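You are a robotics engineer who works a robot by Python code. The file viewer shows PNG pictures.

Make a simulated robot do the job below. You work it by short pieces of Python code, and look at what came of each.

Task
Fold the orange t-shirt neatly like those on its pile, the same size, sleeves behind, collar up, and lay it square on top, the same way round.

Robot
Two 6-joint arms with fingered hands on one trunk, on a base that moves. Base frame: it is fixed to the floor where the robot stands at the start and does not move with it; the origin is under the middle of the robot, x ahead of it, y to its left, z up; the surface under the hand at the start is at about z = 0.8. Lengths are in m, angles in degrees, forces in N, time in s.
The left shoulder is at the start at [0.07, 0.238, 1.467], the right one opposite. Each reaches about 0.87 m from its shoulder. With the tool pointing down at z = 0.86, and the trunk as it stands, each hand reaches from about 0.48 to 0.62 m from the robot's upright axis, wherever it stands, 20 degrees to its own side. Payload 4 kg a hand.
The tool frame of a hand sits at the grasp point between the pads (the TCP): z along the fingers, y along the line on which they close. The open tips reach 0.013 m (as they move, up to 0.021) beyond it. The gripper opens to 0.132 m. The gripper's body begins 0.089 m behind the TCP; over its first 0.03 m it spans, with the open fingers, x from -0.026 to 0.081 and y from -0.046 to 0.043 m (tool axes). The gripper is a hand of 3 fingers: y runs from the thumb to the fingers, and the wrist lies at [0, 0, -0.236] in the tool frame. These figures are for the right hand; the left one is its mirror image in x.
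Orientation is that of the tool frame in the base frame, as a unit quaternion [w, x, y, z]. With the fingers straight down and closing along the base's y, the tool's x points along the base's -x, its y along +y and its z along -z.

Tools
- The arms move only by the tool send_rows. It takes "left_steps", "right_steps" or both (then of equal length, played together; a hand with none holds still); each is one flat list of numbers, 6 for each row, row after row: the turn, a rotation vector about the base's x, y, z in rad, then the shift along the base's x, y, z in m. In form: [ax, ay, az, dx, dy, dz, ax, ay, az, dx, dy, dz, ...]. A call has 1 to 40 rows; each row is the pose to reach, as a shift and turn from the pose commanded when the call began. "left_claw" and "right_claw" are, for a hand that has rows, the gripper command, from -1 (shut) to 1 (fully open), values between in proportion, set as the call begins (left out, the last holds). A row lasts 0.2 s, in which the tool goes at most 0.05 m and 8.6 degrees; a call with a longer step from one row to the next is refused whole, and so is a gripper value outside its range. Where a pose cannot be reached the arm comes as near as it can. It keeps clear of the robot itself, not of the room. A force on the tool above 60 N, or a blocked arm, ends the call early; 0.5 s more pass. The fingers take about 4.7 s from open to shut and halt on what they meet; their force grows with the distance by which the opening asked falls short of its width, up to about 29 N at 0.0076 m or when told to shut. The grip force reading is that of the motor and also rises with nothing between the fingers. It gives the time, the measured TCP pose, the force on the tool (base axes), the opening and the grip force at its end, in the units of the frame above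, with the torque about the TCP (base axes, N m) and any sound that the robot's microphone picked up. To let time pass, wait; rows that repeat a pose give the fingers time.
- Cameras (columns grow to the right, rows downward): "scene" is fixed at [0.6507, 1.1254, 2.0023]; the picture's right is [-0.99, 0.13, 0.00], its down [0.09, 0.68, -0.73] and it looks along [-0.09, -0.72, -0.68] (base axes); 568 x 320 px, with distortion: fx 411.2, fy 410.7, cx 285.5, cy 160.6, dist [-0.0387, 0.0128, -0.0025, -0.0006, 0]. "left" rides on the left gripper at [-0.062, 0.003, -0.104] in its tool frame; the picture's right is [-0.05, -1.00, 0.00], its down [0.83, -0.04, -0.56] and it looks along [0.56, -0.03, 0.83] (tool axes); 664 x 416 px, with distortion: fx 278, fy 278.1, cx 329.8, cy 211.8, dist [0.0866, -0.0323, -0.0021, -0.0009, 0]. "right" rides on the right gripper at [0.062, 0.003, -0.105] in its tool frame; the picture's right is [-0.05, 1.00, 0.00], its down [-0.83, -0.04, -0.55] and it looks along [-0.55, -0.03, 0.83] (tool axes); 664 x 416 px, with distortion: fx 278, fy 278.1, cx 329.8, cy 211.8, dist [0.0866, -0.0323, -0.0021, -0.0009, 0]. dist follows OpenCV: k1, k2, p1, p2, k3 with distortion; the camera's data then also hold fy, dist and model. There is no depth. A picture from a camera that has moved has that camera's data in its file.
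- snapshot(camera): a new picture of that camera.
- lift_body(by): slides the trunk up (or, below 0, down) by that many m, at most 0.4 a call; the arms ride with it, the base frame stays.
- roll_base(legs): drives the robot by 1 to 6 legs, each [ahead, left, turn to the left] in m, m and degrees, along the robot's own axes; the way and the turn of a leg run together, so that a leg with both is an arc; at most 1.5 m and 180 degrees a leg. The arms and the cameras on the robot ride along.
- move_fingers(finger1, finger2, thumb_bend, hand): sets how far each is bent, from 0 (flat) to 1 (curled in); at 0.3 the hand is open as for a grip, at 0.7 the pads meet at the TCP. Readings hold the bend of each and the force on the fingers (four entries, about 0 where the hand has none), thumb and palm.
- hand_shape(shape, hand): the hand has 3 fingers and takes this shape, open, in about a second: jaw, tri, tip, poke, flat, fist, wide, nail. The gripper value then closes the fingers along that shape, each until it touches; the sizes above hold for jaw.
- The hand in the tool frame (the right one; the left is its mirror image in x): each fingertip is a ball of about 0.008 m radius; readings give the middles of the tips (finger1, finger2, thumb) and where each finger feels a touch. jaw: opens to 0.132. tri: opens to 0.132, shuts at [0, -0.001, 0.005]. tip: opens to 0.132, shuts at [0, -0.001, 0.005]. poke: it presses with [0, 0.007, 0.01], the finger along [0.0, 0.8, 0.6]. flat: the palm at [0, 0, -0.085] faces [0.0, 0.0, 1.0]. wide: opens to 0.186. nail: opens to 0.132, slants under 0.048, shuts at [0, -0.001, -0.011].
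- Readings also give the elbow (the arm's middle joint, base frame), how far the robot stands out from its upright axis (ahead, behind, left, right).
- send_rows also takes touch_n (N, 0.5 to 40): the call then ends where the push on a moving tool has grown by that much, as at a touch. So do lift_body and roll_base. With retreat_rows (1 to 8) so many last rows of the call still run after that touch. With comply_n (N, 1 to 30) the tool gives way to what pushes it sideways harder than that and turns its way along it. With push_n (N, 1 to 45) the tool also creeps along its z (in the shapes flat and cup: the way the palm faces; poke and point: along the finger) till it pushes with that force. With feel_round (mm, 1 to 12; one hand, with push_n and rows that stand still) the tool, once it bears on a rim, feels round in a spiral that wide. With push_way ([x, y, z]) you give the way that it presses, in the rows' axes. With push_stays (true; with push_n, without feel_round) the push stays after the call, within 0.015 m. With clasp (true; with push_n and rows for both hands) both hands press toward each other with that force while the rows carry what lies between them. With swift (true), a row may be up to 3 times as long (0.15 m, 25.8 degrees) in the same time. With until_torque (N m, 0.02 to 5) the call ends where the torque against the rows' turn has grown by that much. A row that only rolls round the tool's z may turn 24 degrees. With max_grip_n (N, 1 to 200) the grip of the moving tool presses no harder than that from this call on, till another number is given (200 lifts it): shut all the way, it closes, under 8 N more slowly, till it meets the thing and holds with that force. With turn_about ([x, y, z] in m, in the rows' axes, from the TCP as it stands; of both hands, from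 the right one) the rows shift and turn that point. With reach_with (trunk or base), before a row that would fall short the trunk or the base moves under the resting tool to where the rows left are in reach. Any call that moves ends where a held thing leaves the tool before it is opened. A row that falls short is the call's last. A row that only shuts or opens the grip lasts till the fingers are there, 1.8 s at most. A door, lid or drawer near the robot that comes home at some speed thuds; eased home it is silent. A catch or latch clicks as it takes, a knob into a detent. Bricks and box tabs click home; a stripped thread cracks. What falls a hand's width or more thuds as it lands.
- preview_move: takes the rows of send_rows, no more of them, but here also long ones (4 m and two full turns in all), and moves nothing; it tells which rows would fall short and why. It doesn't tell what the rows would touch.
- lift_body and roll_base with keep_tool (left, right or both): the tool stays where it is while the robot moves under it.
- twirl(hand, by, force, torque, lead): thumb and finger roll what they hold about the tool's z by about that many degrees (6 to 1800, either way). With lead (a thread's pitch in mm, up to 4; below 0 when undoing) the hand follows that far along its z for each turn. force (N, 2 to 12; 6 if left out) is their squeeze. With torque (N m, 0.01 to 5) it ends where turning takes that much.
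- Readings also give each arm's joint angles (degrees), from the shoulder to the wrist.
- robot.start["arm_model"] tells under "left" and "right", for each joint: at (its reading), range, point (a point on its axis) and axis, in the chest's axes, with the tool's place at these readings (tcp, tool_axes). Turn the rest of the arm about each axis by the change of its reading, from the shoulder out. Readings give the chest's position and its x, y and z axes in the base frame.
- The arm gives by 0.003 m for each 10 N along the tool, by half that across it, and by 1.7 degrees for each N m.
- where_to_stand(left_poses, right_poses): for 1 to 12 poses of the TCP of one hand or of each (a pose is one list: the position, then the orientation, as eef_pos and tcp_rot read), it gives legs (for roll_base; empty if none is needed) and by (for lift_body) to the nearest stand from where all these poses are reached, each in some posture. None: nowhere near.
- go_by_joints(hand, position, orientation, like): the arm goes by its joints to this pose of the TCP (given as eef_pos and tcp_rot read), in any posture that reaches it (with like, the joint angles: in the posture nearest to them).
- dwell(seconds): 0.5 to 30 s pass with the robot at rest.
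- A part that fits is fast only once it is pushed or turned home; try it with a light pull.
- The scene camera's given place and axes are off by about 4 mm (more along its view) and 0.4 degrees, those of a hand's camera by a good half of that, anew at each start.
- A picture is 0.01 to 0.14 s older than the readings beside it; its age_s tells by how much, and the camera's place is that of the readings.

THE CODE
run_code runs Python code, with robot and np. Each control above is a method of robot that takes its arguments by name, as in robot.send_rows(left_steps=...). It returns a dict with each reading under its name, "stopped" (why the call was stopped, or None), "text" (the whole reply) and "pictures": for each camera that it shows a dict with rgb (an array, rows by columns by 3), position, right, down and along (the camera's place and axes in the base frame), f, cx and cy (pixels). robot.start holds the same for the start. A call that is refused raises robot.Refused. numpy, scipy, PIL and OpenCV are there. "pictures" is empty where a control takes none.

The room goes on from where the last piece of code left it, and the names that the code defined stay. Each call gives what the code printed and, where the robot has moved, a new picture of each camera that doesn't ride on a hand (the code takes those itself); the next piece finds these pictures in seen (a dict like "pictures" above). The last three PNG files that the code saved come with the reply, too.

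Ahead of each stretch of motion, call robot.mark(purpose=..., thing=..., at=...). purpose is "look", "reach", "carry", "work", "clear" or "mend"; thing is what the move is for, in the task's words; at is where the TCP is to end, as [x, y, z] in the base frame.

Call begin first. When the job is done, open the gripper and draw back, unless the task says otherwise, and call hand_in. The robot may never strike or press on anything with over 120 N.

Request:
begin()

```text
The code runs in /workdir/runs/start0.
time: 0.0
left_eef_pos: [0.3803, 0.2921, 1.0304]
left_tcp_rot: [0.002, 0.0, 1.0, -0.001]
left_wrist_force: [0.0, 0.0, 0.0]
left_moment: [0.0, 0.0, 0.0]
left_width: 0.1318
left_gripper_force: 0.0
left_shape: jaw
left_bend: [0.3, 0.3, 0.3]
left_finger forces: [0.1, 0.0, 0.0, 0.0, 0.1, 0.0]
left_fingertips: [[-0.012, 0.0739, 0.0047], [0.0121, 0.0739, 0.0049], [0.0001, -0.0748, 0.004]]
left_joint angles: [-3.4, 16.7, 0.0, 120.2, 18.6, -115.1, 99.2]
left_elbow: [0.082, 0.33, 1.158]
right_eef_pos: [0.6166, -0.099, 1.0889]
right_tcp_rot: [0.0, 0.0, 1.0, -0.001]
right_wrist_force: [0.0, 0.0, 0.0]
right_moment: [0.0, 0.0, 0.0]
right_width: 0.1318
right_gripper_force: 0.1
right_shape: jaw
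right_bend: [0.3, 0.3, 0.3]
right_finger forces: [0.0, 0.0, 0.0, 0.0, 0.1, 0.1]
right_fingertips: [[0.0123, 0.0746, 0.0056], [-0.012, 0.0746, 0.0051], [0.0002, -0.0759, 0.0044]]
right_joint angles: [44.3, -16.1, 0.0, 61.2, -12.0, -106.2, -82.0]
right_elbow: [0.306, -0.149, 1.267]
trunk travel left (down, up): [-0.912, 0.028]
robot x, y, heading: [0.0036, 0.0012, 0.1]
stands out: [0.66, 0.24, 0.39, 0.3]
chest position: [0.0037, 0.0011, 1.4661]
chest axes: [[1.0, 0.0, -0.0025], [0.0, 1.0, -0.0007], [0.0025, 0.0007, 1.0]]
at 0 s; pictures: scene
```

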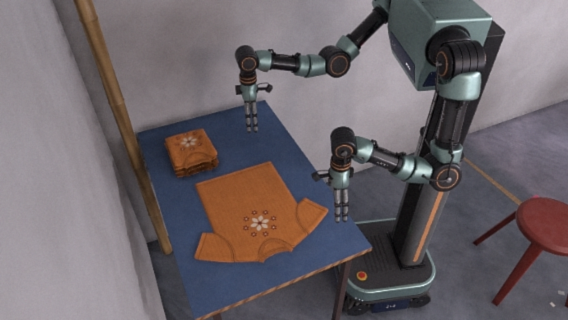

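```python
from PIL import Image
import cv2, json
print(robot.start.keys())
P={}
for c in ['scene','left','right']:
    r=robot.snapshot(camera=c)
    p=r['pictures'][c]; P[c]=p
    print(c,{k:(v if k!='rgb' else v.shape) for k,v in p.items()})
    im=Image.fromarray(p['rgb']); 
    s=3 if c=='scene' else 2
    im.resize((im.width*s,im.height*s),Image.LANCZOS).save(f'{c}0.png')
print(robot.start['arm_model'])
```

```text
dict_keys(['stopped', 'text', 'time', 'left_eef_pos', 'left_tcp_rot', 'left_wrist_force', 'left_moment', 'left_width', 'left_gripper_force', 'left_shape', 'left_bend', 'left_finger forces', 'left_fingertips', 'left_joint angles', 'left_elbow', 'right_eef_pos', 'right_tcp_rot', 'right_wrist_force', 'right_moment', 'right_width', 'right_gripper_force', 'right_shape', 'right_bend', 'right_finger forces', 'right_fingertips', 'right_joint angles', 'right_elbow', 'trunk travel left (down, up)', 'robot x, y, heading', 'stands out', 'chest position', 'chest axes', 'pictures', 'arm_model'])
scene {'position': array([0.6507, 1.1254, 2.0023]), 'right': array([-0.992 ,  0.1263,  0.    ]), 'down': array([ 0.0864,  0.6789, -0.7291]), 'along': array([-0.0921, -0.7233, -0.6844]), 'f': 411.2, 'cx': 285.5, 'cy': 160.6, 'fy': 410.7, 'dist': array([-0.0387,  0.0128, -0.0025, -0.0006,  0.    ]), 'model': 'radial', 'age_s': 0.025, 'rgb': (320, 568, 3)}
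left {'position': array([0.4422, 0.2967, 1.1357]), 'right': array([ 0.0511, -0.9987,  0.0015]), 'down': array([-0.8315, -0.0418,  0.554 ]), 'along': array([-0.5531, -0.0295, -0.8325]), 'f': 278.0, 'cx': 329.8, 'cy': 211.8, 'fy': 278.1, 'dist': array([ 0.0866, -0.0323, -0.0021, -0.0009,  0.    ]), 'model': 'radial', 'age_s': 0.033, 'rgb': (416, 664, 3)}
right {'position': array([ 0.5547, -0.0948,  1.1945]), 'right': array([ 0.053 ,  0.9986, -0.0011]), 'down': array([ 0.8317, -0.0436,  0.5534]), 'along': array([ 0.5525, -0.0302, -0.8329]), 'f': 278.0, 'cx': 329.8, 'cy': 211.8, 'fy': 278.1, 'dist': array([ 0.0866, -0.0323, -0.0021, -0.0009,  0.    ]), 'model': 'radial', 'age_s': 0.027, 'rgb': (416, 664, 3)}
{'left': {'at': [-3.38, 16.73, 0.0, 120.19, 18.6, -115.15, 99.24], 'range': [[-66.0, 170.0], [-23.0, 147.0], [0.0, 0.0], [2.0, 144.0], [-164.0, 164.0], [-115.0, 115.0], [-172.0, 172.0]], 'point': [[0.0663, 0.1668, 0.0007], [0.0663, 0.2366, 0.0008], [0.0611, 0.2643, -0.0911], [0.0788, 0.3291, -0.3073], [0.1823, 0.3219, -0.2893], [0.3733, 0.2908, -0.1967], [0.3737, 0.2907, -0.2517]], 'axis': [[0.0, -1.0, -0.0007], [0.9984, 0.0, -0.0565], [0.0, 0.0, 0.0], [-0.0163, -0.9575, -0.2881], [-0.8902, 0.145, -0.4319], [-0.1606, -0.987, -0.0004], [-0.0076, 0.0009, 1.0]], 'slides': [False, False, False, False, False, False, False], 'tcp': [0.3751, 0.2906, -0.433], 'tool_axes': [[-1.0, 0.0001, -0.0076], [0.0001, 1.0, -0.0009], [0.0076, -0.0009, -1.0]]}, 'right': {'at': [44.26, -16.09, 0.0, 61.21, -12.03, -106.19, -82.0], 'range': [[-66.0, 170.0], [-23.0, 147.0], [0.0, 0.0], [2.0, 144.0], [-164.0, 164.0], [-115.0, 115.0], [-172.0, 172.0]], 'point': [[0.0663, -0.1689, 0.0005], [0.0663, -0.2387, 0.0004], [0.131, -0.212, -0.0656], [0.3032, -0.1498, -0.1986], [0.4064, -0.129, -0.1981], [0.6102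, -0.1004, -0.1375], [0.6104, -0.1005, -0.1925]], 'axis': [[0.0, -1.0, -0.0007], [-0.7144, 0.0005, -0.6997], [0.0, 0.0, 0.0], [0.1939, -0.9607, -0.1987], [0.9499, 0.1333, 0.2827], [0.1386, -0.9903, 0.0012], [0.0042, -0.0007, -1.0]], 'slides': [False, False, False, False, False, False, False], 'tcp': [0.6112, -0.1006, -0.3739], 'tool_axes': [[-1.0, 0.0007, -0.0042], [0.0007, 1.0, -0.0007], [0.0042, -0.0007, -1.0]]}}
at 0 s; pictures: scene0.png, left0.png, right0.png
```

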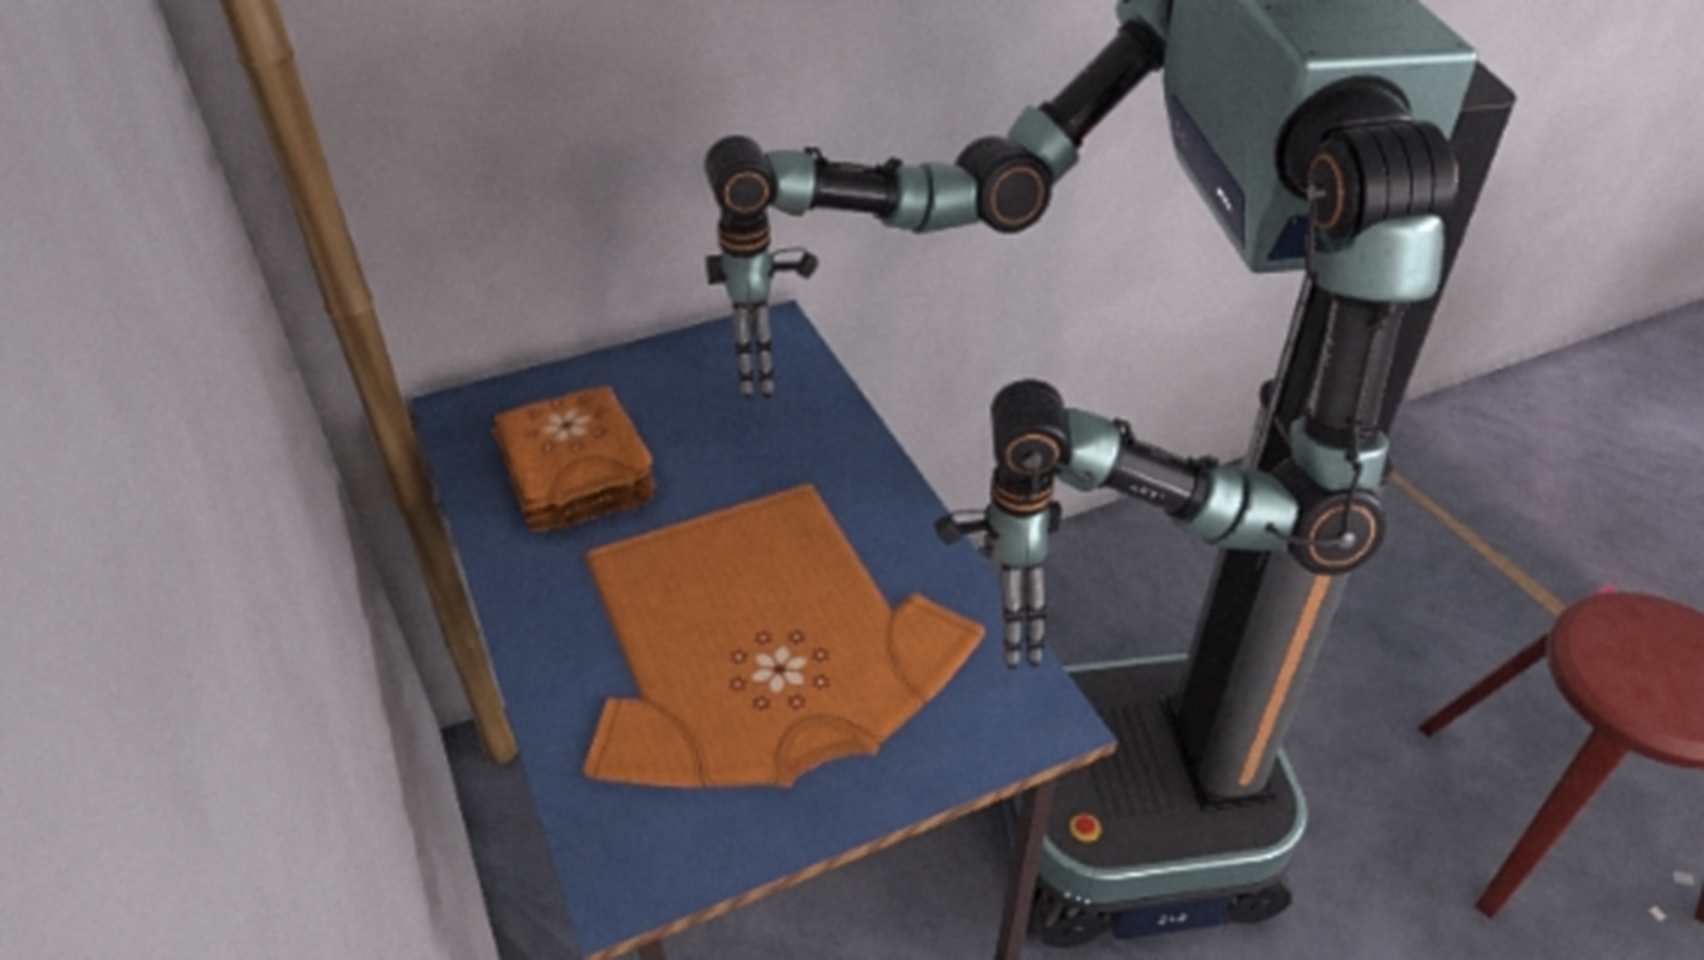

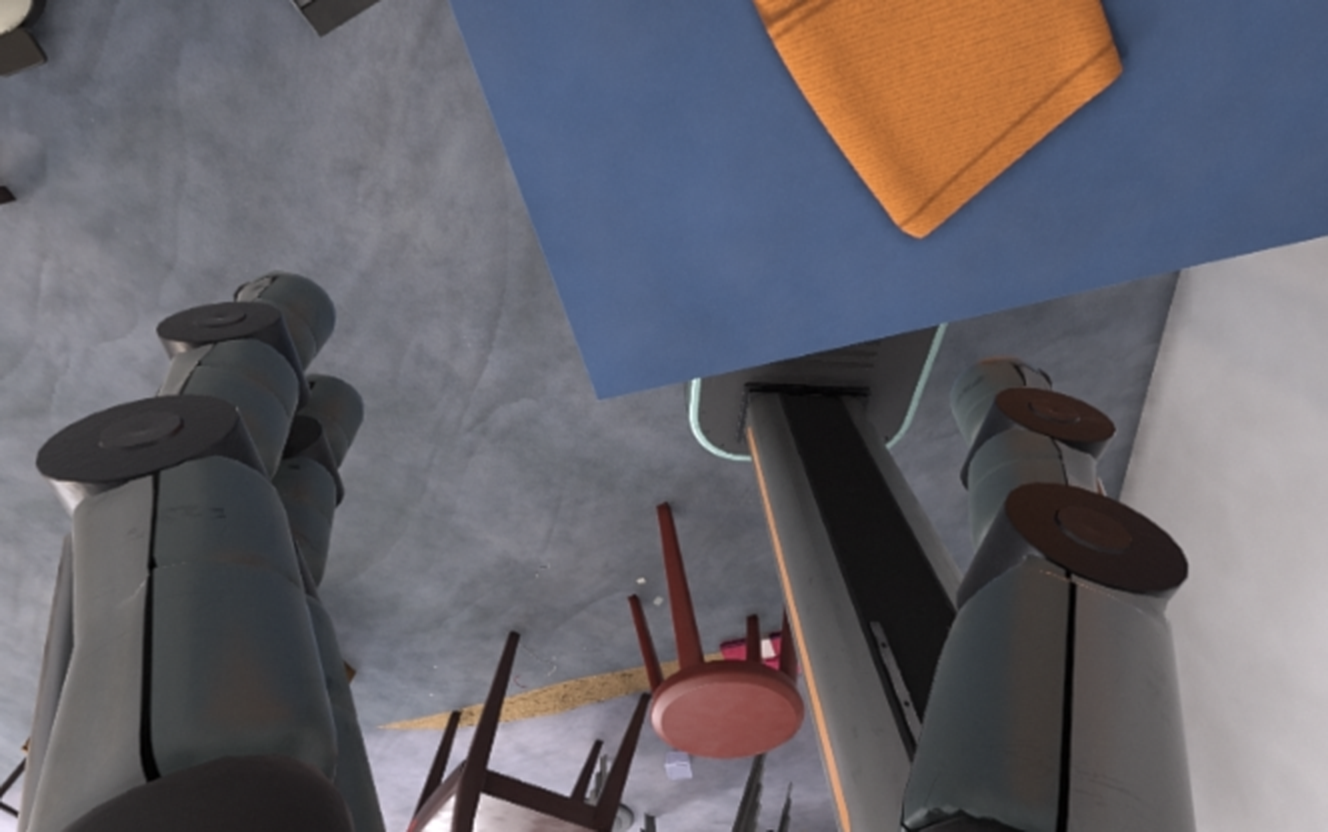

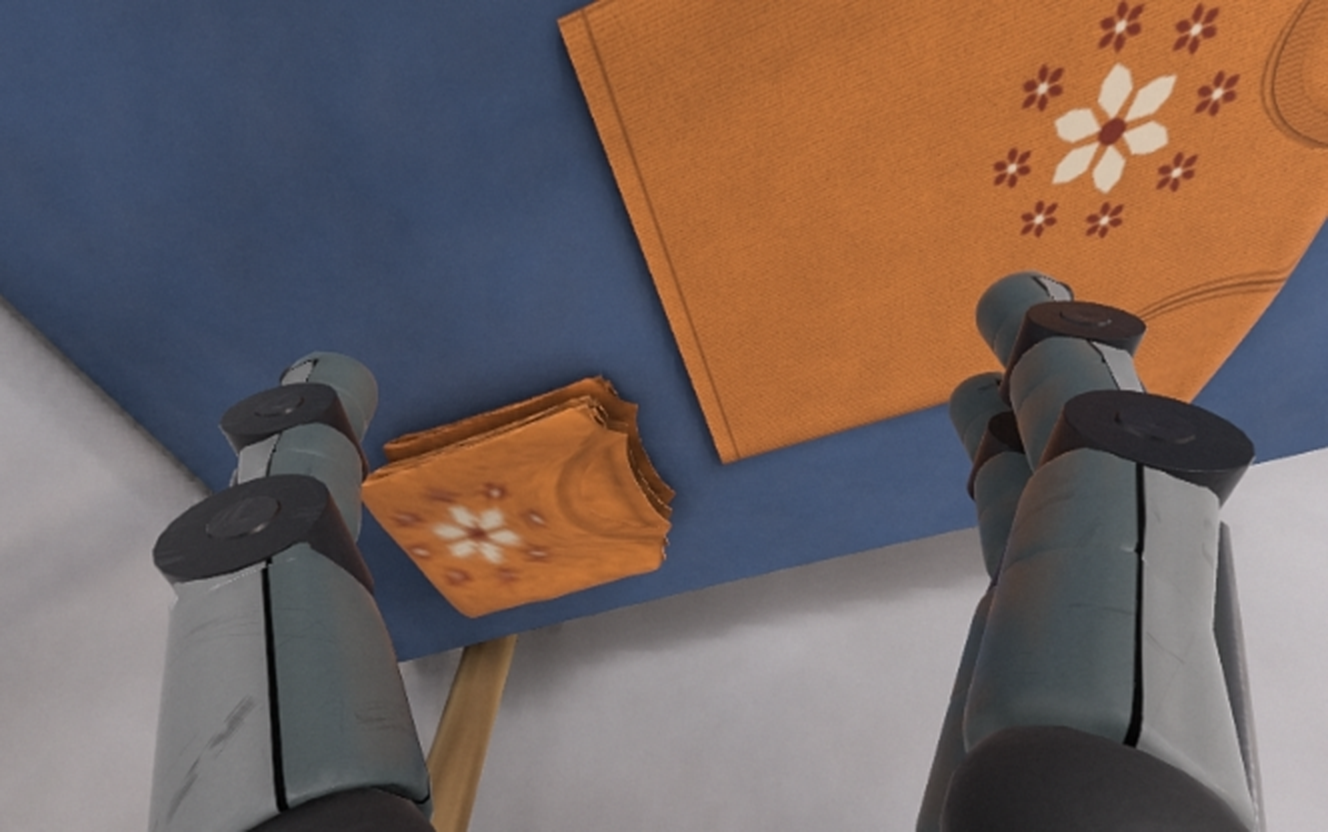

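```python
def proj(p,X):
    X=np.asarray(X,float); d=X-p['position']
    x=d@p['right']; y=d@p['down']; z=d@p['along']
    x=x/z; y=y/z; k1,k2,p1,p2,k3=p['dist']
    r2=x*x+y*y; rad=1+k1*r2+k2*r2**2+k3*r2**3
    xd=x*rad+2*p1*x*y+p2*(r2+2*x*x); yd=y*rad+p1*(r2+2*y*y)+2*p2*x*y
    u=p['f']*xd+p['cx']; v=p['fy']*yd+p['cy']
    bad=(z<=0)|(r2>2.5)
    return np.stack([np.where(bad,-1e4,u),np.where(bad,-1e4,v)],-1)
def ray(p,u,v):
    K=np.array([[p['f'],0,p['cx']],[0,p['fy'],p['cy']],[0,0,1]])
    x,y=cv2.undistortPointsIter(np.array([[[u,v]]],float),K,np.array(p['dist']),None,None,(3,50,1e-9))[0,0]
    d=x*p['right']+y*p['down']+p['along']; return d/np.linalg.norm(d)
def hit(p,u,v,z):
    d=ray(p,u,v); return p['position']+d*(z-p['position'][2])/d[2]
def tri(obs):
    A=np.zeros((3,3)); b=np.zeros(3)
    for p,u,v in obs:
        d=ray(p,u,v); M=np.eye(3)-np.outer(d,d); A+=M; b+=M@p['position']
    X=np.linalg.solve(A,b)
    return X,[np.round(proj(p,X)-[u,v],1) for p,u,v in obs]
def ortho(p,z,xr=(0.2,1.15),yr=(-0.65,0.55),res=0.001,name=None,grid=0.1):
    # up = +x, left = +y
    xs=np.arange(xr[1],xr[0],-res); ys=np.arange(yr[1],yr[0],-res)
    Y,X=np.meshgrid(ys,xs); uv=proj(p,np.stack([X,Y,np.full_like(X,z)],-1)).astype(np.float32)
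    im=cv2.remap(p['rgb'],uv[...,0],uv[...,1],cv2.INTER_CUBIC)
    if grid:
        ov=im.copy()
        for x in np.arange(np.ceil(xr[0]/grid)*grid,xr[1],grid):
            r=int(round((xr[1]-x)/res)); cv2.line(ov,(0,r),(im.shape[1],r),(255,255,255),1); cv2.putText(im,f'{x:.2f}',(2,r-2),0,0.45,(255,255,0),1); cv2.putText(ov,f'{x:.2f}',(2,r-2),0,0.45,(255,255,0),1)
        for y in np.arange(np.ceil(yr[0]/grid)*grid,yr[1],grid):
            c=int(round((yr[1]-y)/res)); cv2.line(ov,(c,0),(c,im.shape[0]),(255,255,255),1); cv2.putText(im,f'{y:.2f}',(c+2,12),0,0.45,(255,255,0),1); cv2.putText(ov,f'{y:.2f}',(c+2,12),0,0.45,(255,255,0),1)
        im=cv2.addWeighted(im,0.75,ov,0.25,0)
    if name: Image.fromarray(im).save(name)
    return im
S=P['scene'];L=P['left'];R=P['right']
print('hem far',tri([(S,586/3-.33,553/3-.33),(R,724/2-.25,462/2-.25)]))
print('hem near',tri([(S,812/3-.33,485/3-.33),(R,558/2-.25,20/2-.25)]))
print('flower',tri([(S,780/3-.33,669/3-.33),(R,1112/2-.25,131/2-.25)]))
print('pile flower',tri([(S,566/3-.33,425/3-.33),(R,477/2-.25,534/2-.25)]))
print('table corner',tri([(S,1116/3-.33,743/3-.33),(L,598/2-.25,399/2-.25)]))
print('sleeve',tri([(S,985/3-.33,629/3-.33),(L,918/2-.25,238/2-.25)]))
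ortho(S,0.8,name='o1.png');ortho(R,0.8,name='o2.png');ortho(L,0.8,name='o3.png');
```

```text
hem far (array([ 0.86664404, -0.05506686,  0.79593469]), [array([0.6, 0.5]), array([-0.6,  1.6])])
hem near (array([ 0.54792489, -0.15247242,  0.79641179]), [array([ 1.3, -0.1]), array([0.6, 6.1])])
flower (array([0.62171956, 0.17609913, 0.80072424]), [array([1.1, 0. ]), array([-1.5,  3.6])])
pile flower (array([ 0.8970671 , -0.2736608 ,  0.84136443]), [array([0.2, 0.3]), array([-0.6,  0.9])])
table corner (array([0.24147975, 0.33058424, 0.7984876 ]), [array([ 0.9, -0.7]), array([-0.7, -2.7])])
sleeve (array([0.35886859, 0.14045858, 0.79679116]), [array([ 0.8, -0.3]), array([ 0.5, -3. ])])
at 0 s; pictures: o1.png, o2.png, o3.png
```

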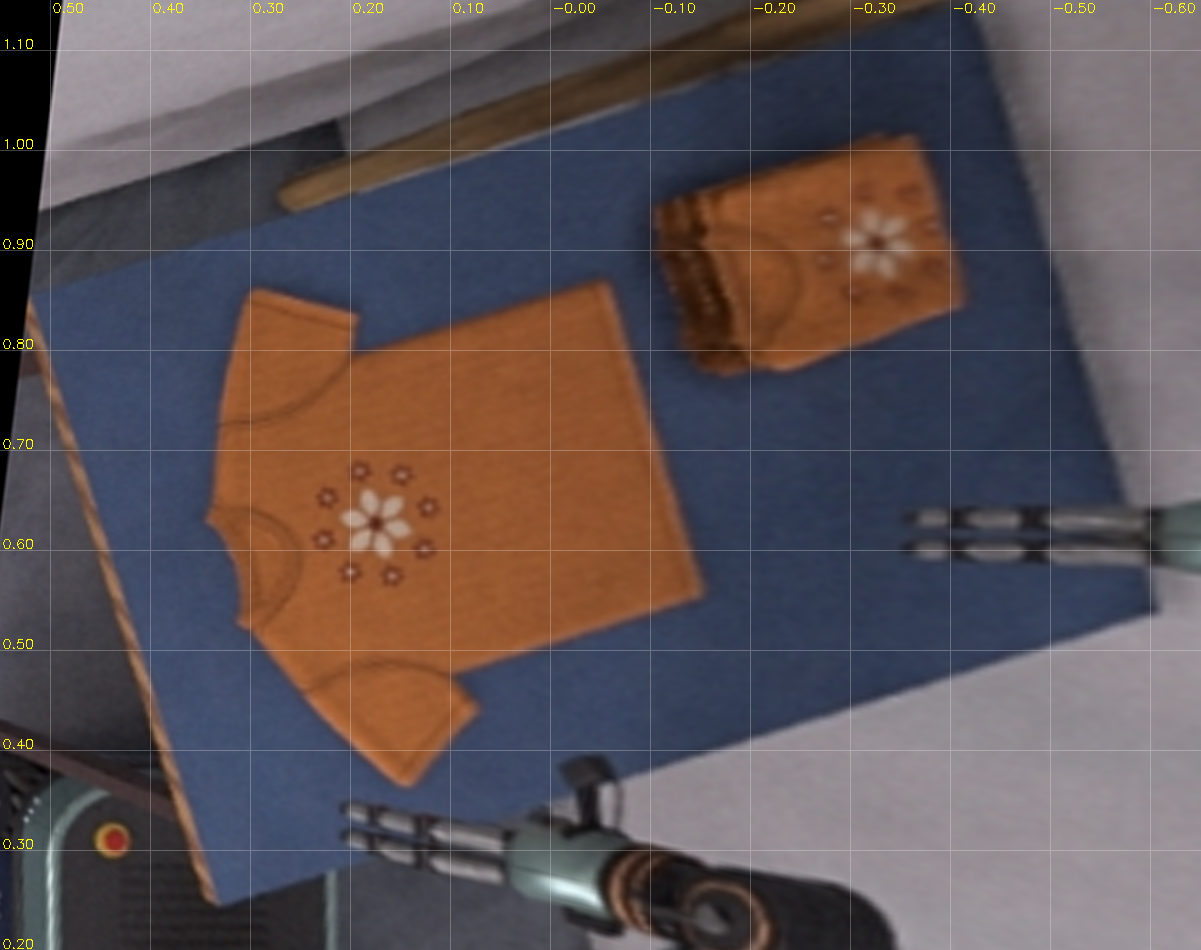

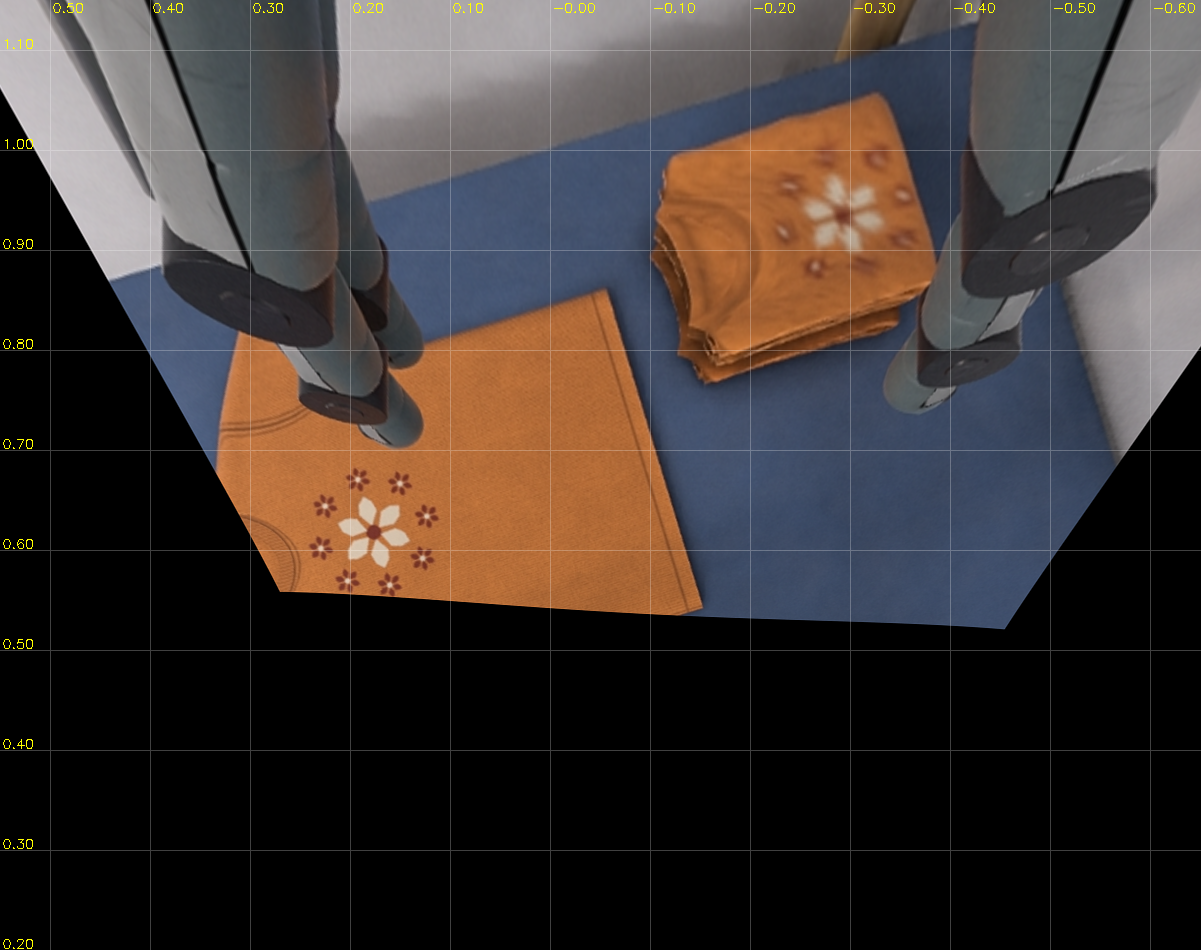

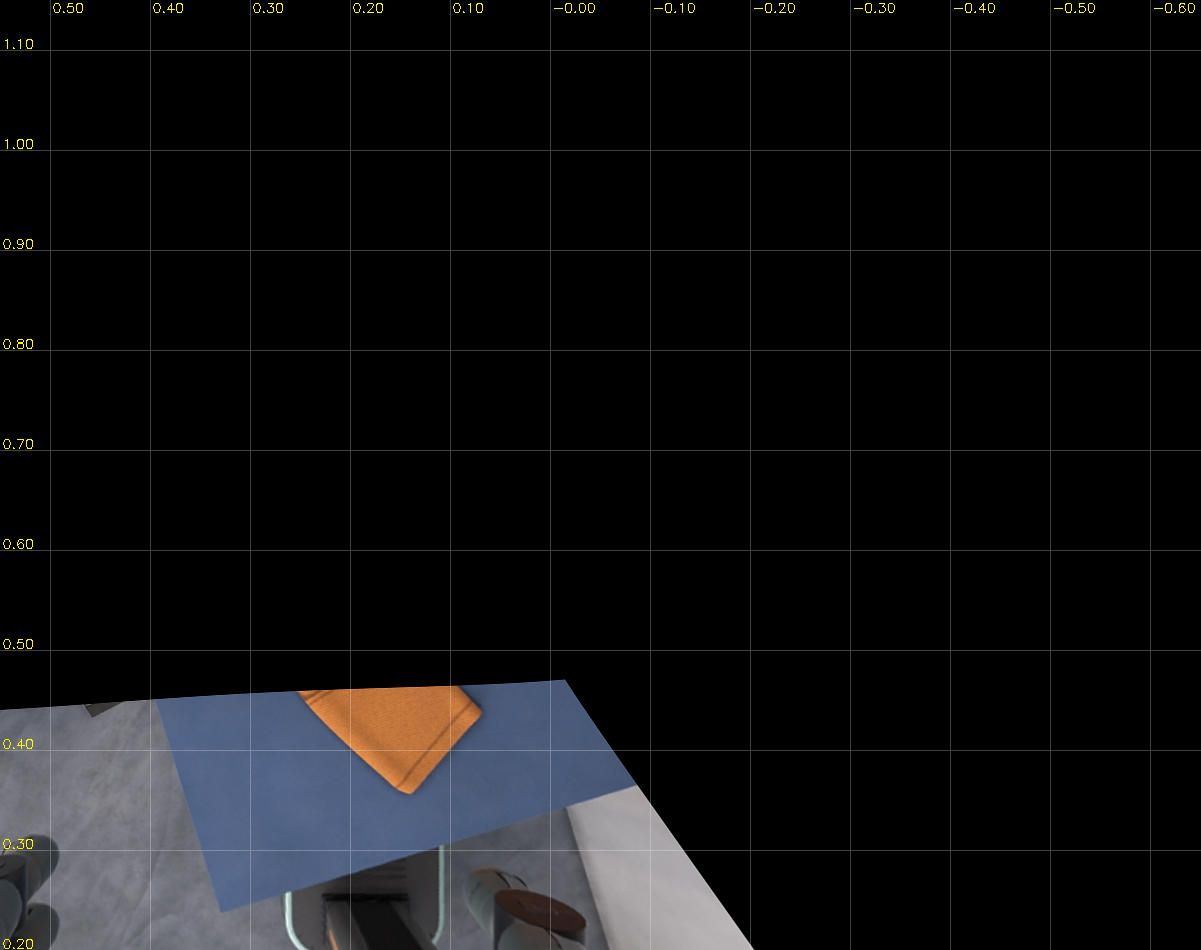

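```python
TH=np.radians(17.3)
U=np.array([np.cos(TH),np.sin(TH),0]); V=np.array([-np.sin(TH),np.cos(TH),0]); Z=np.array([0,0,1.])
def T(u,v,z): return u*U+v*V+z*Z
def toT(X): X=np.asarray(X); return np.array([X@U,X@V,X[2]])
def orthoT(p,z,ur=(0.28,1.02),vr=(-0.8,0.3),res=0.001,name=None,grid=0.05,alpha=0.2):
    us=np.arange(ur[1],ur[0],-res); vs=np.arange(vr[1],vr[0],-res)
    VV,UU=np.meshgrid(vs,us); X=UU[...,None]*U+VV[...,None]*V+z*Z
    uv=proj(p,X).astype(np.float32)
    im=cv2.remap(p['rgb'],uv[...,0],uv[...,1],cv2.INTER_CUBIC)
    if grid:
        ov=im.copy()
        for x in np.arange(np.ceil(ur[0]/grid)*grid,ur[1],grid):
            r=int(round((ur[1]-x)/res)); cv2.line(ov,(0,r),(im.shape[1],r),(255,255,255),1)
        for y in np.arange(np.ceil(vr[0]/grid)*grid,vr[1],grid):
            c=int(round((vr[1]-y)/res)); cv2.line(ov,(c,0),(c,im.shape[0]),(255,255,255),1)
        im=cv2.addWeighted(im,1-alpha,ov,alpha,0)
        for x in np.arange(np.ceil(ur[0]/grid)*grid,ur[1],grid):
            r=int(round((ur[1]-x)/res)); cv2.putText(im,f'{x:.2f}',(2,r-2),0,0.4,(255,255,0),1)
        for y in np.arange(np.ceil(vr[0]/grid)*grid,vr[1],grid):
            c=int(round((vr[1]-y)/res)); cv2.putText(im,f'{y:.2f}',(c+2,12),0,0.4,(255,255,0),1)
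    if name: Image.fromarray(im).save(name)
    return im
# average several scene pictures for less grain
ims=[robot.snapshot(camera='scene')['pictures']['scene']['rgb'].astype(float) for i in range(6)]
S=dict(S); S['rgb']=np.mean(ims,0).astype(np.uint8)
orthoT(S,0.797,name='o1.png',res=0.0008)
a=orthoT(S,0.84,ur=(0.64,0.94),vr=(-0.66,-0.3),res=0.0005); b=orthoT(R,0.84,ur=(0.64,0.94),vr=(-0.66,-0.3),res=0.0005)
Image.fromarray(np.hstack([a,b])).save('o2.png')
a=Image.fromarray(R['rgb'][170:320,165:355]).resize((950,750),Image.LANCZOS); b=Image.fromarray(S['rgb'][120:185,155:228]).resize((842,750),Image.LANCZOS)
Image.fromarray(np.hstack([np.array(a),np.array(b)])).save('o3.png')
```

```text
at 0 s; pictures: o1.png, o2.png, o3.png
```

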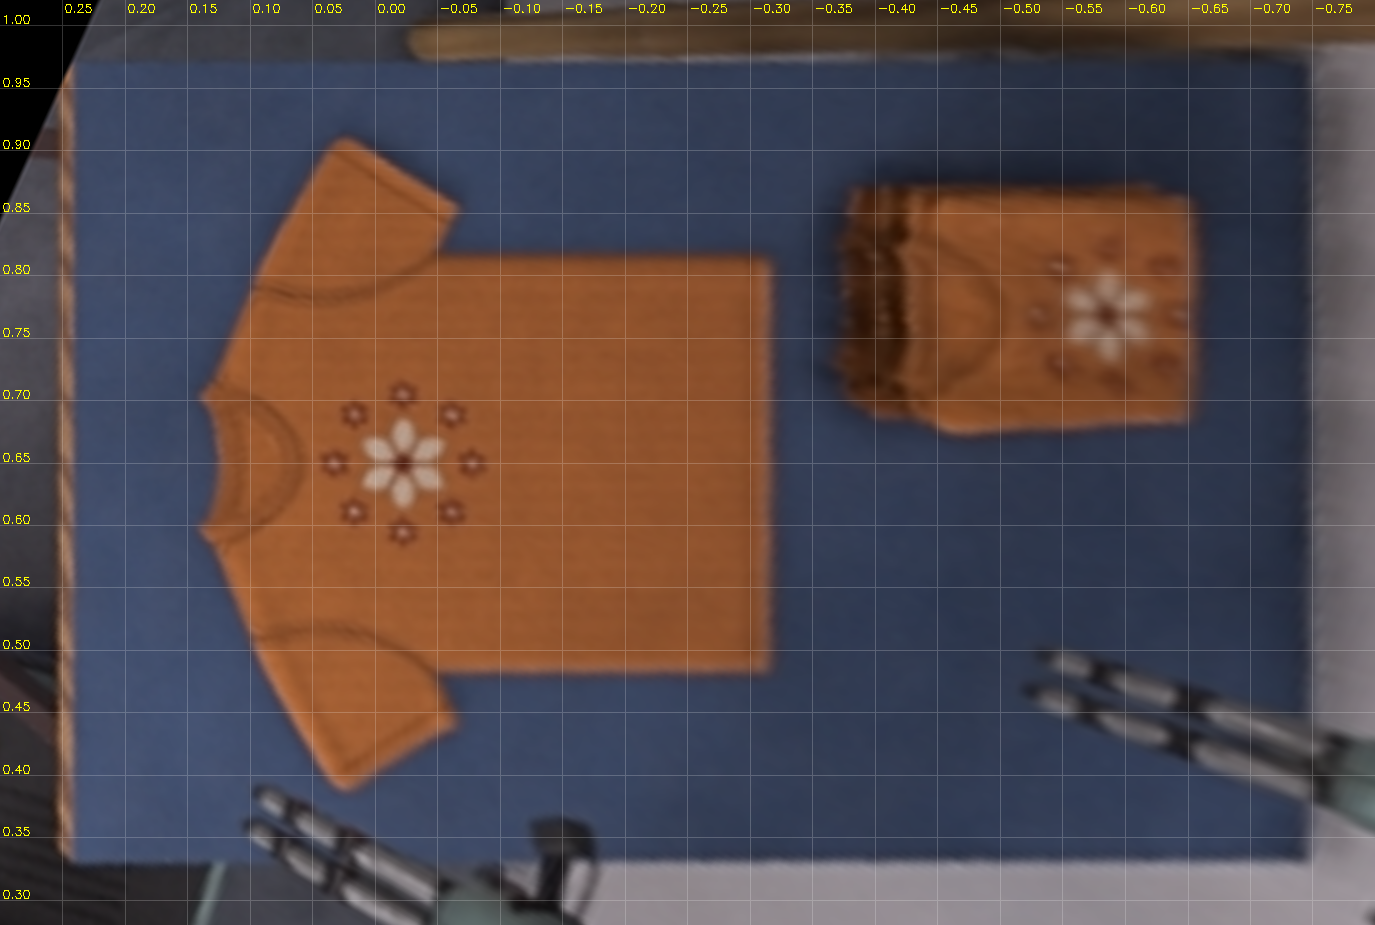

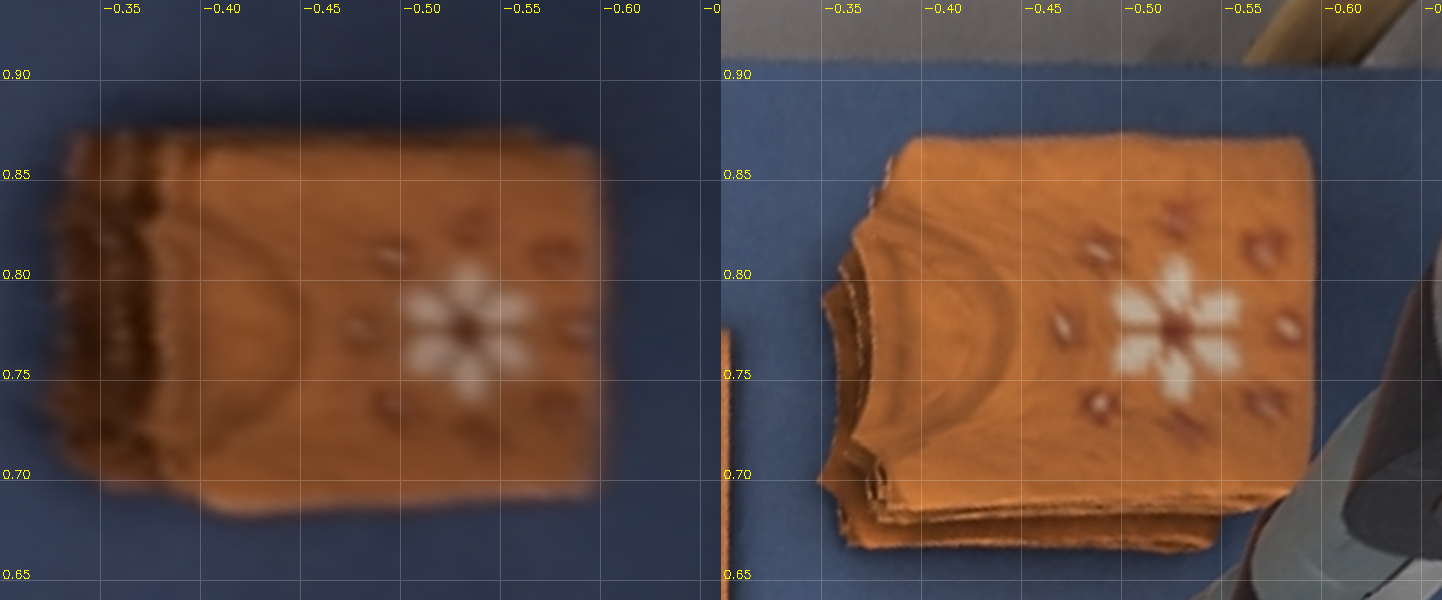

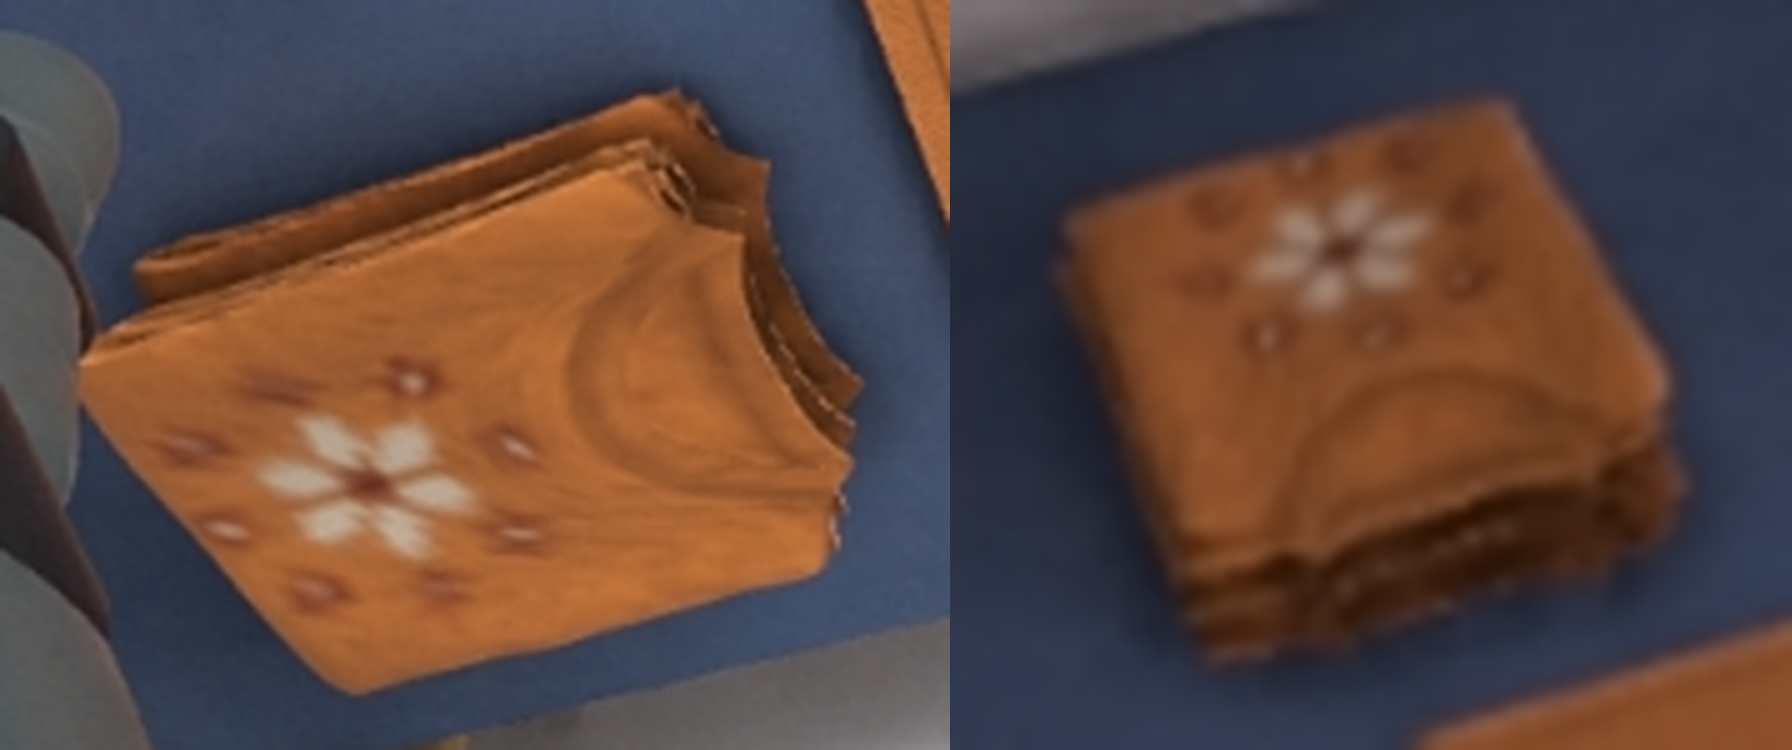

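```python
from scipy.spatial.transform import Rotation as Rot
from scipy.optimize import least_squares
AM=robot.start['arm_model']
def fk(h,q):
    m=AM[h]; Rm=np.eye(3); t=np.zeros(3); pts=[]
    for i in range(7):
        p=np.array(m['point'][i]); pts.append(Rm@p+t)
        a=np.array(m['axis'][i])
        if np.linalg.norm(a)<0.5: continue
        Ri=Rot.from_rotvec(a/np.linalg.norm(a)*np.radians(q[i]-m['at'][i])).as_matrix()
        t=Rm@(p-Ri@p)+t; Rm=Rm@Ri
    return Rm@np.array(m['tcp'])+t, Rm@np.array(m['tool_axes']).T, np.array(pts)
idx=[0,1,3,4,5,6]
def ik(h,pos,Rt,stand,q0=None):
    # stand=(u,v,heading deg in base frame, chest z)
    c=T(stand[0],stand[1],stand[3]); Rc=Rot.from_euler('z',stand[2],degrees=True).as_matrix()
    p=Rc.T@(pos-c); Rr=Rc.T@Rt
    rg=np.array(AM[h]['range'])[idx]
    if q0 is None: q0=np.array([20,10,0,80,0,-90,0.])
    def f(x):
        q=np.zeros(7); q[idx]=x; a,b,_=fk(h,q)
        return np.r_[(a-p)*100,Rot.from_matrix(b@Rr.T).as_rotvec()*20]
    r=least_squares(f,np.clip(np.array(q0)[idx],rg[:,0]+.1,rg[:,1]-.1),bounds=(rg[:,0],rg[:,1]))
    q=np.zeros(7); q[idx]=r.x
    pts=fk(h,q)[2]@Rc.T+c
    return q,np.linalg.norm(r.fun[:3])*10,np.degrees(np.linalg.norm(r.fun[3:])/20),pts
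def ori(yaw=0,tilt=0,lean=0):
    # yaw 0: tool y (thumb->fingers) along +U; tilt>0: fingers point toward tool +y side; lean>0: fingers point toward tool +x side
    R0=np.stack([V,U,-Z],1)
    return Rot.from_euler('z',yaw,degrees=True).as_matrix()@R0@Rot.from_euler('x',-tilt,degrees=True).as_matrix()@Rot.from_euler('y',lean,degrees=True).as_matrix()
print(np.round(ori(),2),np.linalg.det(ori()), toT(ori(0,30)[:,2]))
np.set_printoptions(precision=3,suppress=True,linewidth=160)
for st in [(0.20,-0.15,17.3,1.25),(0.22,-0.15,17.3,1.28),(0.22,-0.15,17.3,1.35),(0.22,-0.15,17.3,1.45)]:
    print(st)
    for h,p,o in [('left',(0.865,0.0,0.815),ori(-28)),('right',(0.785,-0.295,0.815),ori()),('left',(0.68,0,1.0),ori(-20,20)),('left',(0.6,0,0.83),ori(20,30)),('right',(0.68,-.295,0.93),ori(0,20)),('left',(0.43,0,0.815),ori(28)),('right',(0.51,-.295,0.815),ori(0)),('left',(0.56,0,0.95),ori(0,-15)),('left',(0.7,0,0.83),ori(-20,-30))]:
        q,e,ea,pts=ik(h,T(*p),o,st); print('  ',h,p,q.round(0),round(e,1),round(ea,1),'elbow',toT(pts[3]))
# column, base, table leg, pole
for n,(u,v),z in [('base top front-left',(1075,865),0.27),('col bottom front-left',(1203,795),0.27),('col bottom back-left',(1270,790),0.27),('wall foot right',(1400,402),0),('wall foot right2',(1700,302),0),('wall foot back',(445,730),0),('pole foot',(503,760),0)]:
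    print(n,hit(S,u/3,v/3,z),toT(hit(S,u/3,v/3,z)))
print('col',tri([(S,1203/3,797/3),(L,747/2,390/2)]))
for z in [0.75,0.6,0.5]: print('leg',z,toT(hit(S,1040/3,790/3,z)),toT(hit(S,1010/3,955/3,z-0.4)))
```

```text
[[-0.3   0.95  0.  ]
 [ 0.95  0.3   0.  ]
 [ 0.    0.   -1.  ]] 1.0 [ 5.00000000e-01 -8.21030033e-18 -8.66025404e-01]
(0.2, -0.15, 17.3, 1.25)
   left (0.865, 0.0, 0.815) [ 62.  -8.   0.  20.  -4. -82. -20.] 0.0 0.0 elbow [0.56  0.042 1.127]
   right (0.785, -0.295, 0.815) [  35.  -11.    0.   67.  -10. -103.    5.] 0.0 0.0 elbow [ 0.472 -0.325  1.011]
   left (0.68, 0, 1.0) [  14.  -23.    0.  129.  -17. -115.  -31.] 19.8 7.7 elbow [ 0.366 -0.038  0.971]
   left (0.6, 0, 0.83) [-19. -23.   0. 130. -16. -82.   3.] 32.0 10.2 elbow [ 0.2   -0.038  0.962]
   right (0.68, -0.295, 0.93) [  12.  -23.    0.  122.  -21. -113.  -12.] 10.5 3.5 elbow [ 0.356 -0.263  0.968]
   left (0.43, 0, 0.815) [ -31.  -23.    0.  140.  -14. -110.   12.] 21.2 7.1 elbow [ 0.142 -0.038  0.982]
   right (0.51, -0.295, 0.815) [ -14.  -23.    0.  128.  -19. -114.  -13.] 15.8 5.3 elbow [ 0.225 -0.263  0.957]
   left (0.56, 0, 0.95) [   0.   31.    0.  137.   65. -115.   45.] 56.7 27.7 elbow [0.299 0.254 0.978]
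   left (0.7, 0, 0.83) [  54.  -13.    0.   26.  -12. -115.   -9.] 18.0 3.8 elbow [0.538 0.017 1.093]
(0.22, -0.15, 17.3, 1.28)
   left (0.865, 0.0, 0.815) [ 53.  -8.   0.  31.  -5. -84. -21.] 0.0 0.0 elbow [0.557 0.041 1.112]
   right (0.785, -0.295, 0.815) [  30.  -12.    0.   69.  -10. -100.    4.] 0.0 0.0 elbow [ 0.471 -0.323  1.025]
   left (0.68, 0, 1.0) [   9.  -23.    0.  131.  -17. -115.  -31.] 13.4 4.9 elbow [ 0.363 -0.038  0.994]
   left (0.6, 0, 0.83) [-25. -23.   0. 128. -14. -74.   3.] 30.9 9.7 elbow [ 0.19  -0.038  1.   ]
   right (0.68, -0.295, 0.93) [   5.  -23.    0.  124.  -20. -108.  -12.] 12.1 4.0 elbow [ 0.343 -0.263  0.989]
   left (0.43, 0, 0.815) [ -37.  -23.    0.  138.  -12. -101.   12.] 19.7 6.6 elbow [ 0.133 -0.038  1.027]
   right (0.51, -0.295, 0.815) [ -20.  -23.    0.  127.  -18. -107.  -13.] 15.1 5.0 elbow [ 0.214 -0.263  0.993]
   left (0.56, 0, 0.95) [  -5.   27.    0.  137.   57. -115.   39.] 52.7 26.2 elbow [0.29  0.235 0.995]
   left (0.7, 0, 0.83) [  46.  -13.    0.   36.  -15. -115.  -10.] 19.8 2.7 elbow [0.532 0.014 1.086]
(0.22, -0.15, 17.3, 1.35)
   left (0.865, 0.0, 0.815) [ 57.  -8.   0.  11.  -4. -65. -20.] 9.0 2.6 elbow [0.569 0.044 1.202]
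   right (0.785, -0.295, 0.815) [ 31. -10.   0.  56.  -9. -87.   6.] 0.0 0.0 elbow [ 0.473 -0.331  1.095]
   left (0.68, 0, 1.0) [   5.  -21.    0.  125.  -14. -110.  -29.] 0.0 0.0 elbow [ 0.341 -0.028  1.055]
   left (0.6, 0, 0.83) [-26. -23.   0. 115. -19. -59.   9.] 21.1 6.2 elbow [ 0.182 -0.038  1.073]
   right (0.68, -0.295, 0.93) [ -2. -23.   0. 117. -19. -94. -10.] 6.5 2.1 elbow [ 0.306 -0.263  1.055]
   left (0.43, 0, 0.815) [-38. -23.   0. 126. -15. -87.  15.] 10.7 3.5 elbow [ 0.128 -0.038  1.1  ]
   right (0.51, -0.295, 0.815) [-23. -23.   0. 116. -20. -93. -10.] 5.9 1.9 elbow [ 0.2   -0.263  1.067]
   left (0.56, 0, 0.95) [  -8.  -23.    0.  123.  -24. -115.  -13.] 39.6 12.6 elbow [ 0.277 -0.038  1.054]
   left (0.7, 0, 0.83) [  42.  -12.    0.   34.  -14. -106.  -10.] 0.0 0.0 elbow [0.517 0.019 1.137]
(0.22, -0.15, 17.3, 1.45)
   left (0.865, 0.0, 0.815) [ 48.  -7.   0.  11.  -5. -50. -20.] 39.9 9.4 elbow [0.543 0.048 1.26 ]
   right (0.785, -0.295, 0.815) [ 46.  -8.   0.  11.  -7. -56.  10.] 3.6 1.0 elbow [ 0.534 -0.342  1.25 ]
   left (0.68, 0, 1.0) [ -3. -16.   0. 114.  -8. -92. -25.] 0.0 0.0 elbow [0.299 0.    1.141]
   left (0.6, 0, 0.83) [-23. -23.   0.  93. -36. -43.  26.] 0.0 0.0 elbow [ 0.2   -0.036  1.166]
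   right (0.68, -0.295, 0.93) [ -6. -20.   0. 103. -18. -76.  -5.] 0.0 0.0 elbow [ 0.283 -0.281  1.147]
   left (0.43, 0, 0.815) [-34. -19.   0. 105. -17. -71.  23.] 0.0 0.0 elbow [ 0.142 -0.018  1.183]
   right (0.51, -0.295, 0.815) [-20. -17.   0.  97. -17. -77.  -2.] 0.0 0.0 elbow [ 0.21  -0.293  1.153]
   left (0.56, 0, 0.95) [  -3.  -19.    0.  104.  -21. -115.   -5.] 1.6 0.7 elbow [ 0.303 -0.017  1.146]
   left (0.7, 0, 0.83) [ 46. -11.   0.  11. -12. -81.  -6.] 18.4 6.0 elbow [0.533 0.027 1.252]
base top front-left [0.192 0.199 0.27 ] [0.242 0.133 0.27 ]
col bottom front-left [-0.046  0.104  0.27 ] [-0.013  0.114  0.27 ]
col bottom back-left [-0.158  0.11   0.27 ] [-0.118  0.152  0.27 ]
wall foot right [-1.04  -1.109  0.   ] [-1.323 -0.75   0.   ]
wall foot right2 [-2.106 -1.426  0.   ] [-2.435 -0.735  0.   ]
wall foot back [ 1.272 -0.385  0.   ] [ 1.1   -0.745  0.   ]
pole foot [ 1.153 -0.3    0.   ] [ 1.012 -0.629  0.   ]
col (array([-0.039,  0.118,  0.29 ]), [array([ 0.3, -0.3]), array([-0.2, -0.6])])
leg 0.75 [0.426 0.24  0.75 ] [0.431 0.249 0.35 ]
leg 0.6 [0.362 0.163 0.6  ] [0.384 0.192 0.2  ]
leg 0.5 [0.32  0.111 0.5  ] [0.352 0.154 0.1  ]
at 0 s; pictures: none, as the robot has not moved
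```

```python
def segd(a,b,c,d):
    t=np.linspace(0,1,12)[:,None]; A=a+(b-a)*t; B=c+(d-c)*t
    return np.linalg.norm(A[:,None]-B[None],axis=2).min()
def margin(h,q):
    rg=np.array(AM[h]['range'])[idx]; return np.minimum(q[idx]-rg[:,0],rg[:,1]-q[idx]).min()
# plan J check
path=[(0.557,0.812,0),(0.57,1.0,5),(0.55,1.17,15),(0.65,1.08,15),(0.75,0.99,15),(0.66,0.92,30),(0.57,0.82,45)]
for st in [(0.08,-0.10,17.3,1.45),(0.10,-0.10,17.3,1.43),(0.12,-0.10,17.3,1.45)]:
    print(st)
    for u,z,t in path:
        q,e,ea,pts=ik('left',T(u,0.09,z),ori(0,t),st); print('  ',u,z,t,q.round(0),round(e,1),round(ea,1))
# pile stand
def oriV(tv,ln):
    # closing along V (fingers on +V side); tv>0 fingers point +V ; ln>0 wrist displaced to +U
    return Rot.from_rotvec(V*np.radians(ln)).as_matrix()@ori(90,tv)
print(toT(oriV(20,10)[:,2]))
best=[]
for phi in [15,25,35,45]:
  for ur in [0.22,0.26]:
    for vr in [-0.40,-0.35,-0.3,-0.25,-0.2]:
      for cz in [1.35]:
        st=(ur,vr,17.3-phi,cz); w=0; mm=99; dd=9
        for v,z,tv in [(-0.34,1.07,45),(-0.575,0.87,5)]:
            a=ik('left',T(0.845,v,z),oriV(tv,8),st,[40,-10,0,60,0,-90,100]); b=ik('right',T(0.71,v,z),oriV(tv,-15),st,[40,-10,0,60,0,-90,-100])
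            w=max(w,a[1],b[1]); mm=min(mm,margin('left',a[0]),margin('right',b[0])); dd=min(dd,segd(a[3][3],a[3][5],b[3][3],b[3][5]))
        best.append((round(w,1),round(mm,1),round(dd,3),phi,ur,vr,cz))
for b in sorted(best,key=lambda b:(b[0],-b[1]))[:10]: print(b)
print('stool',toT(hit(S,1640/3,670/3,0.45)),hit(S,1427/3,733/3,0))
```

```text
(0.08, -0.1, 17.3, 1.45)
   0.557 0.812 0 [ 15.  -5.   0.  62.  -5. -77.   3.] 0.0 0.0
   0.57 1.0 5 [  12.   -9.    0.   99.   -9. -106.   -1.] 0.0 0.0
   0.55 1.17 15 [  12.  -23.    0.  127.  -28. -115.  -17.] 13.2 6.6
   0.65 1.08 15 [  24.   -9.    0.   97.   -9. -106.   -1.] 0.0 0.0
   0.75 0.99 15 [ 39.  -5.   0.  55.  -5. -79.   3.] 0.0 0.0
   0.66 0.92 30 [  9.  -7.   0.  83.  -7. -62.   1.] 0.0 0.0
   0.57 0.82 45 [-10.  -6.   0.  78.  -9. -23.   3.] 0.0 0.0
(0.1, -0.1, 17.3, 1.43)
   0.557 0.812 0 [  9.  -6.   0.  72.  -6. -82.   2.] 0.0 0.0
   0.57 1.0 5 [  10.  -10.    0.  106.  -11. -111.   -3.] 0.0 0.0
   0.55 1.17 15 [   9.  -23.    0.  134.  -26. -115.  -18.] 23.6 9.3
   0.65 1.08 15 [  22.  -10.    0.  103.  -10. -110.   -2.] 0.0 0.0
   0.75 0.99 15 [ 35.  -6.   0.  66.  -5. -86.   2.] 0.0 0.0
   0.66 0.92 30 [  5.  -8.   0.  91.  -8. -67.  -0.] 0.0 0.0
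   0.57 0.82 45 [-15.  -7.   0.  86.  -8. -26.   1.] 0.0 0.0
(0.12, -0.1, 17.3, 1.45)
   0.557 0.812 0 [  7.  -6.   0.  72.  -6. -79.   2.] 0.0 0.0
   0.57 1.0 5 [   6.  -11.    0.  107.  -11. -108.   -3.] 0.0 0.0
   0.55 1.17 15 [   5.  -23.    0.  136.  -25. -115.  -18.] 19.7 7.4
   0.65 1.08 15 [  17.  -10.    0.  106.  -11. -108.   -3.] 0.0 0.0
   0.75 0.99 15 [ 30.  -6.   0.  70.  -6. -85.   2.] 0.0 0.0
   0.66 0.92 30 [  1.  -8.   0.  92.  -8. -64.  -0.] 0.0 0.0
   0.57 0.82 45 [-17.  -7.   0.  84.  -9. -22.   2.] 0.0 0.0
[-0.163  0.342 -0.925]
(np.float64(46.6), np.float64(0.0), np.float64(0.183), 35, 0.26, -0.2, 1.35)
(np.float64(48.3), np.float64(0.0), np.float64(0.161), 15, 0.22, -0.35, 1.35)
(np.float64(48.3), np.float64(0.0), np.float64(0.177), 25, 0.26, -0.25, 1.35)
(np.float64(50.8), np.float64(0.0), np.float64(0.179), 15, 0.26, -0.35, 1.35)
(np.float64(55.3), np.float64(0.0), np.float64(0.165), 25, 0.22, -0.3, 1.35)
(np.float64(58.5), np.float64(0.0), np.float64(0.177), 35, 0.22, -0.2, 1.35)
(np.float64(59.1), np.float64(0.0), np.float64(0.186), 15, 0.26, -0.3, 1.35)
(np.float64(60.8), np.float64(0.0), np.float64(0.154), 25, 0.26, -0.3, 1.35)
(np.float64(61.1), np.float64(0.0), np.float64(0.164), 25, 0.22, -0.25, 1.35)
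(np.float64(67.4), np.float64(0.0), np.float64(0.153), 15, 0.22, -0.3, 1.35)
stool [-0.689  0.303  0.45 ] [-0.64  -0.131  0.   ]
at 0 s; pictures: none, as the robot has not moved
```

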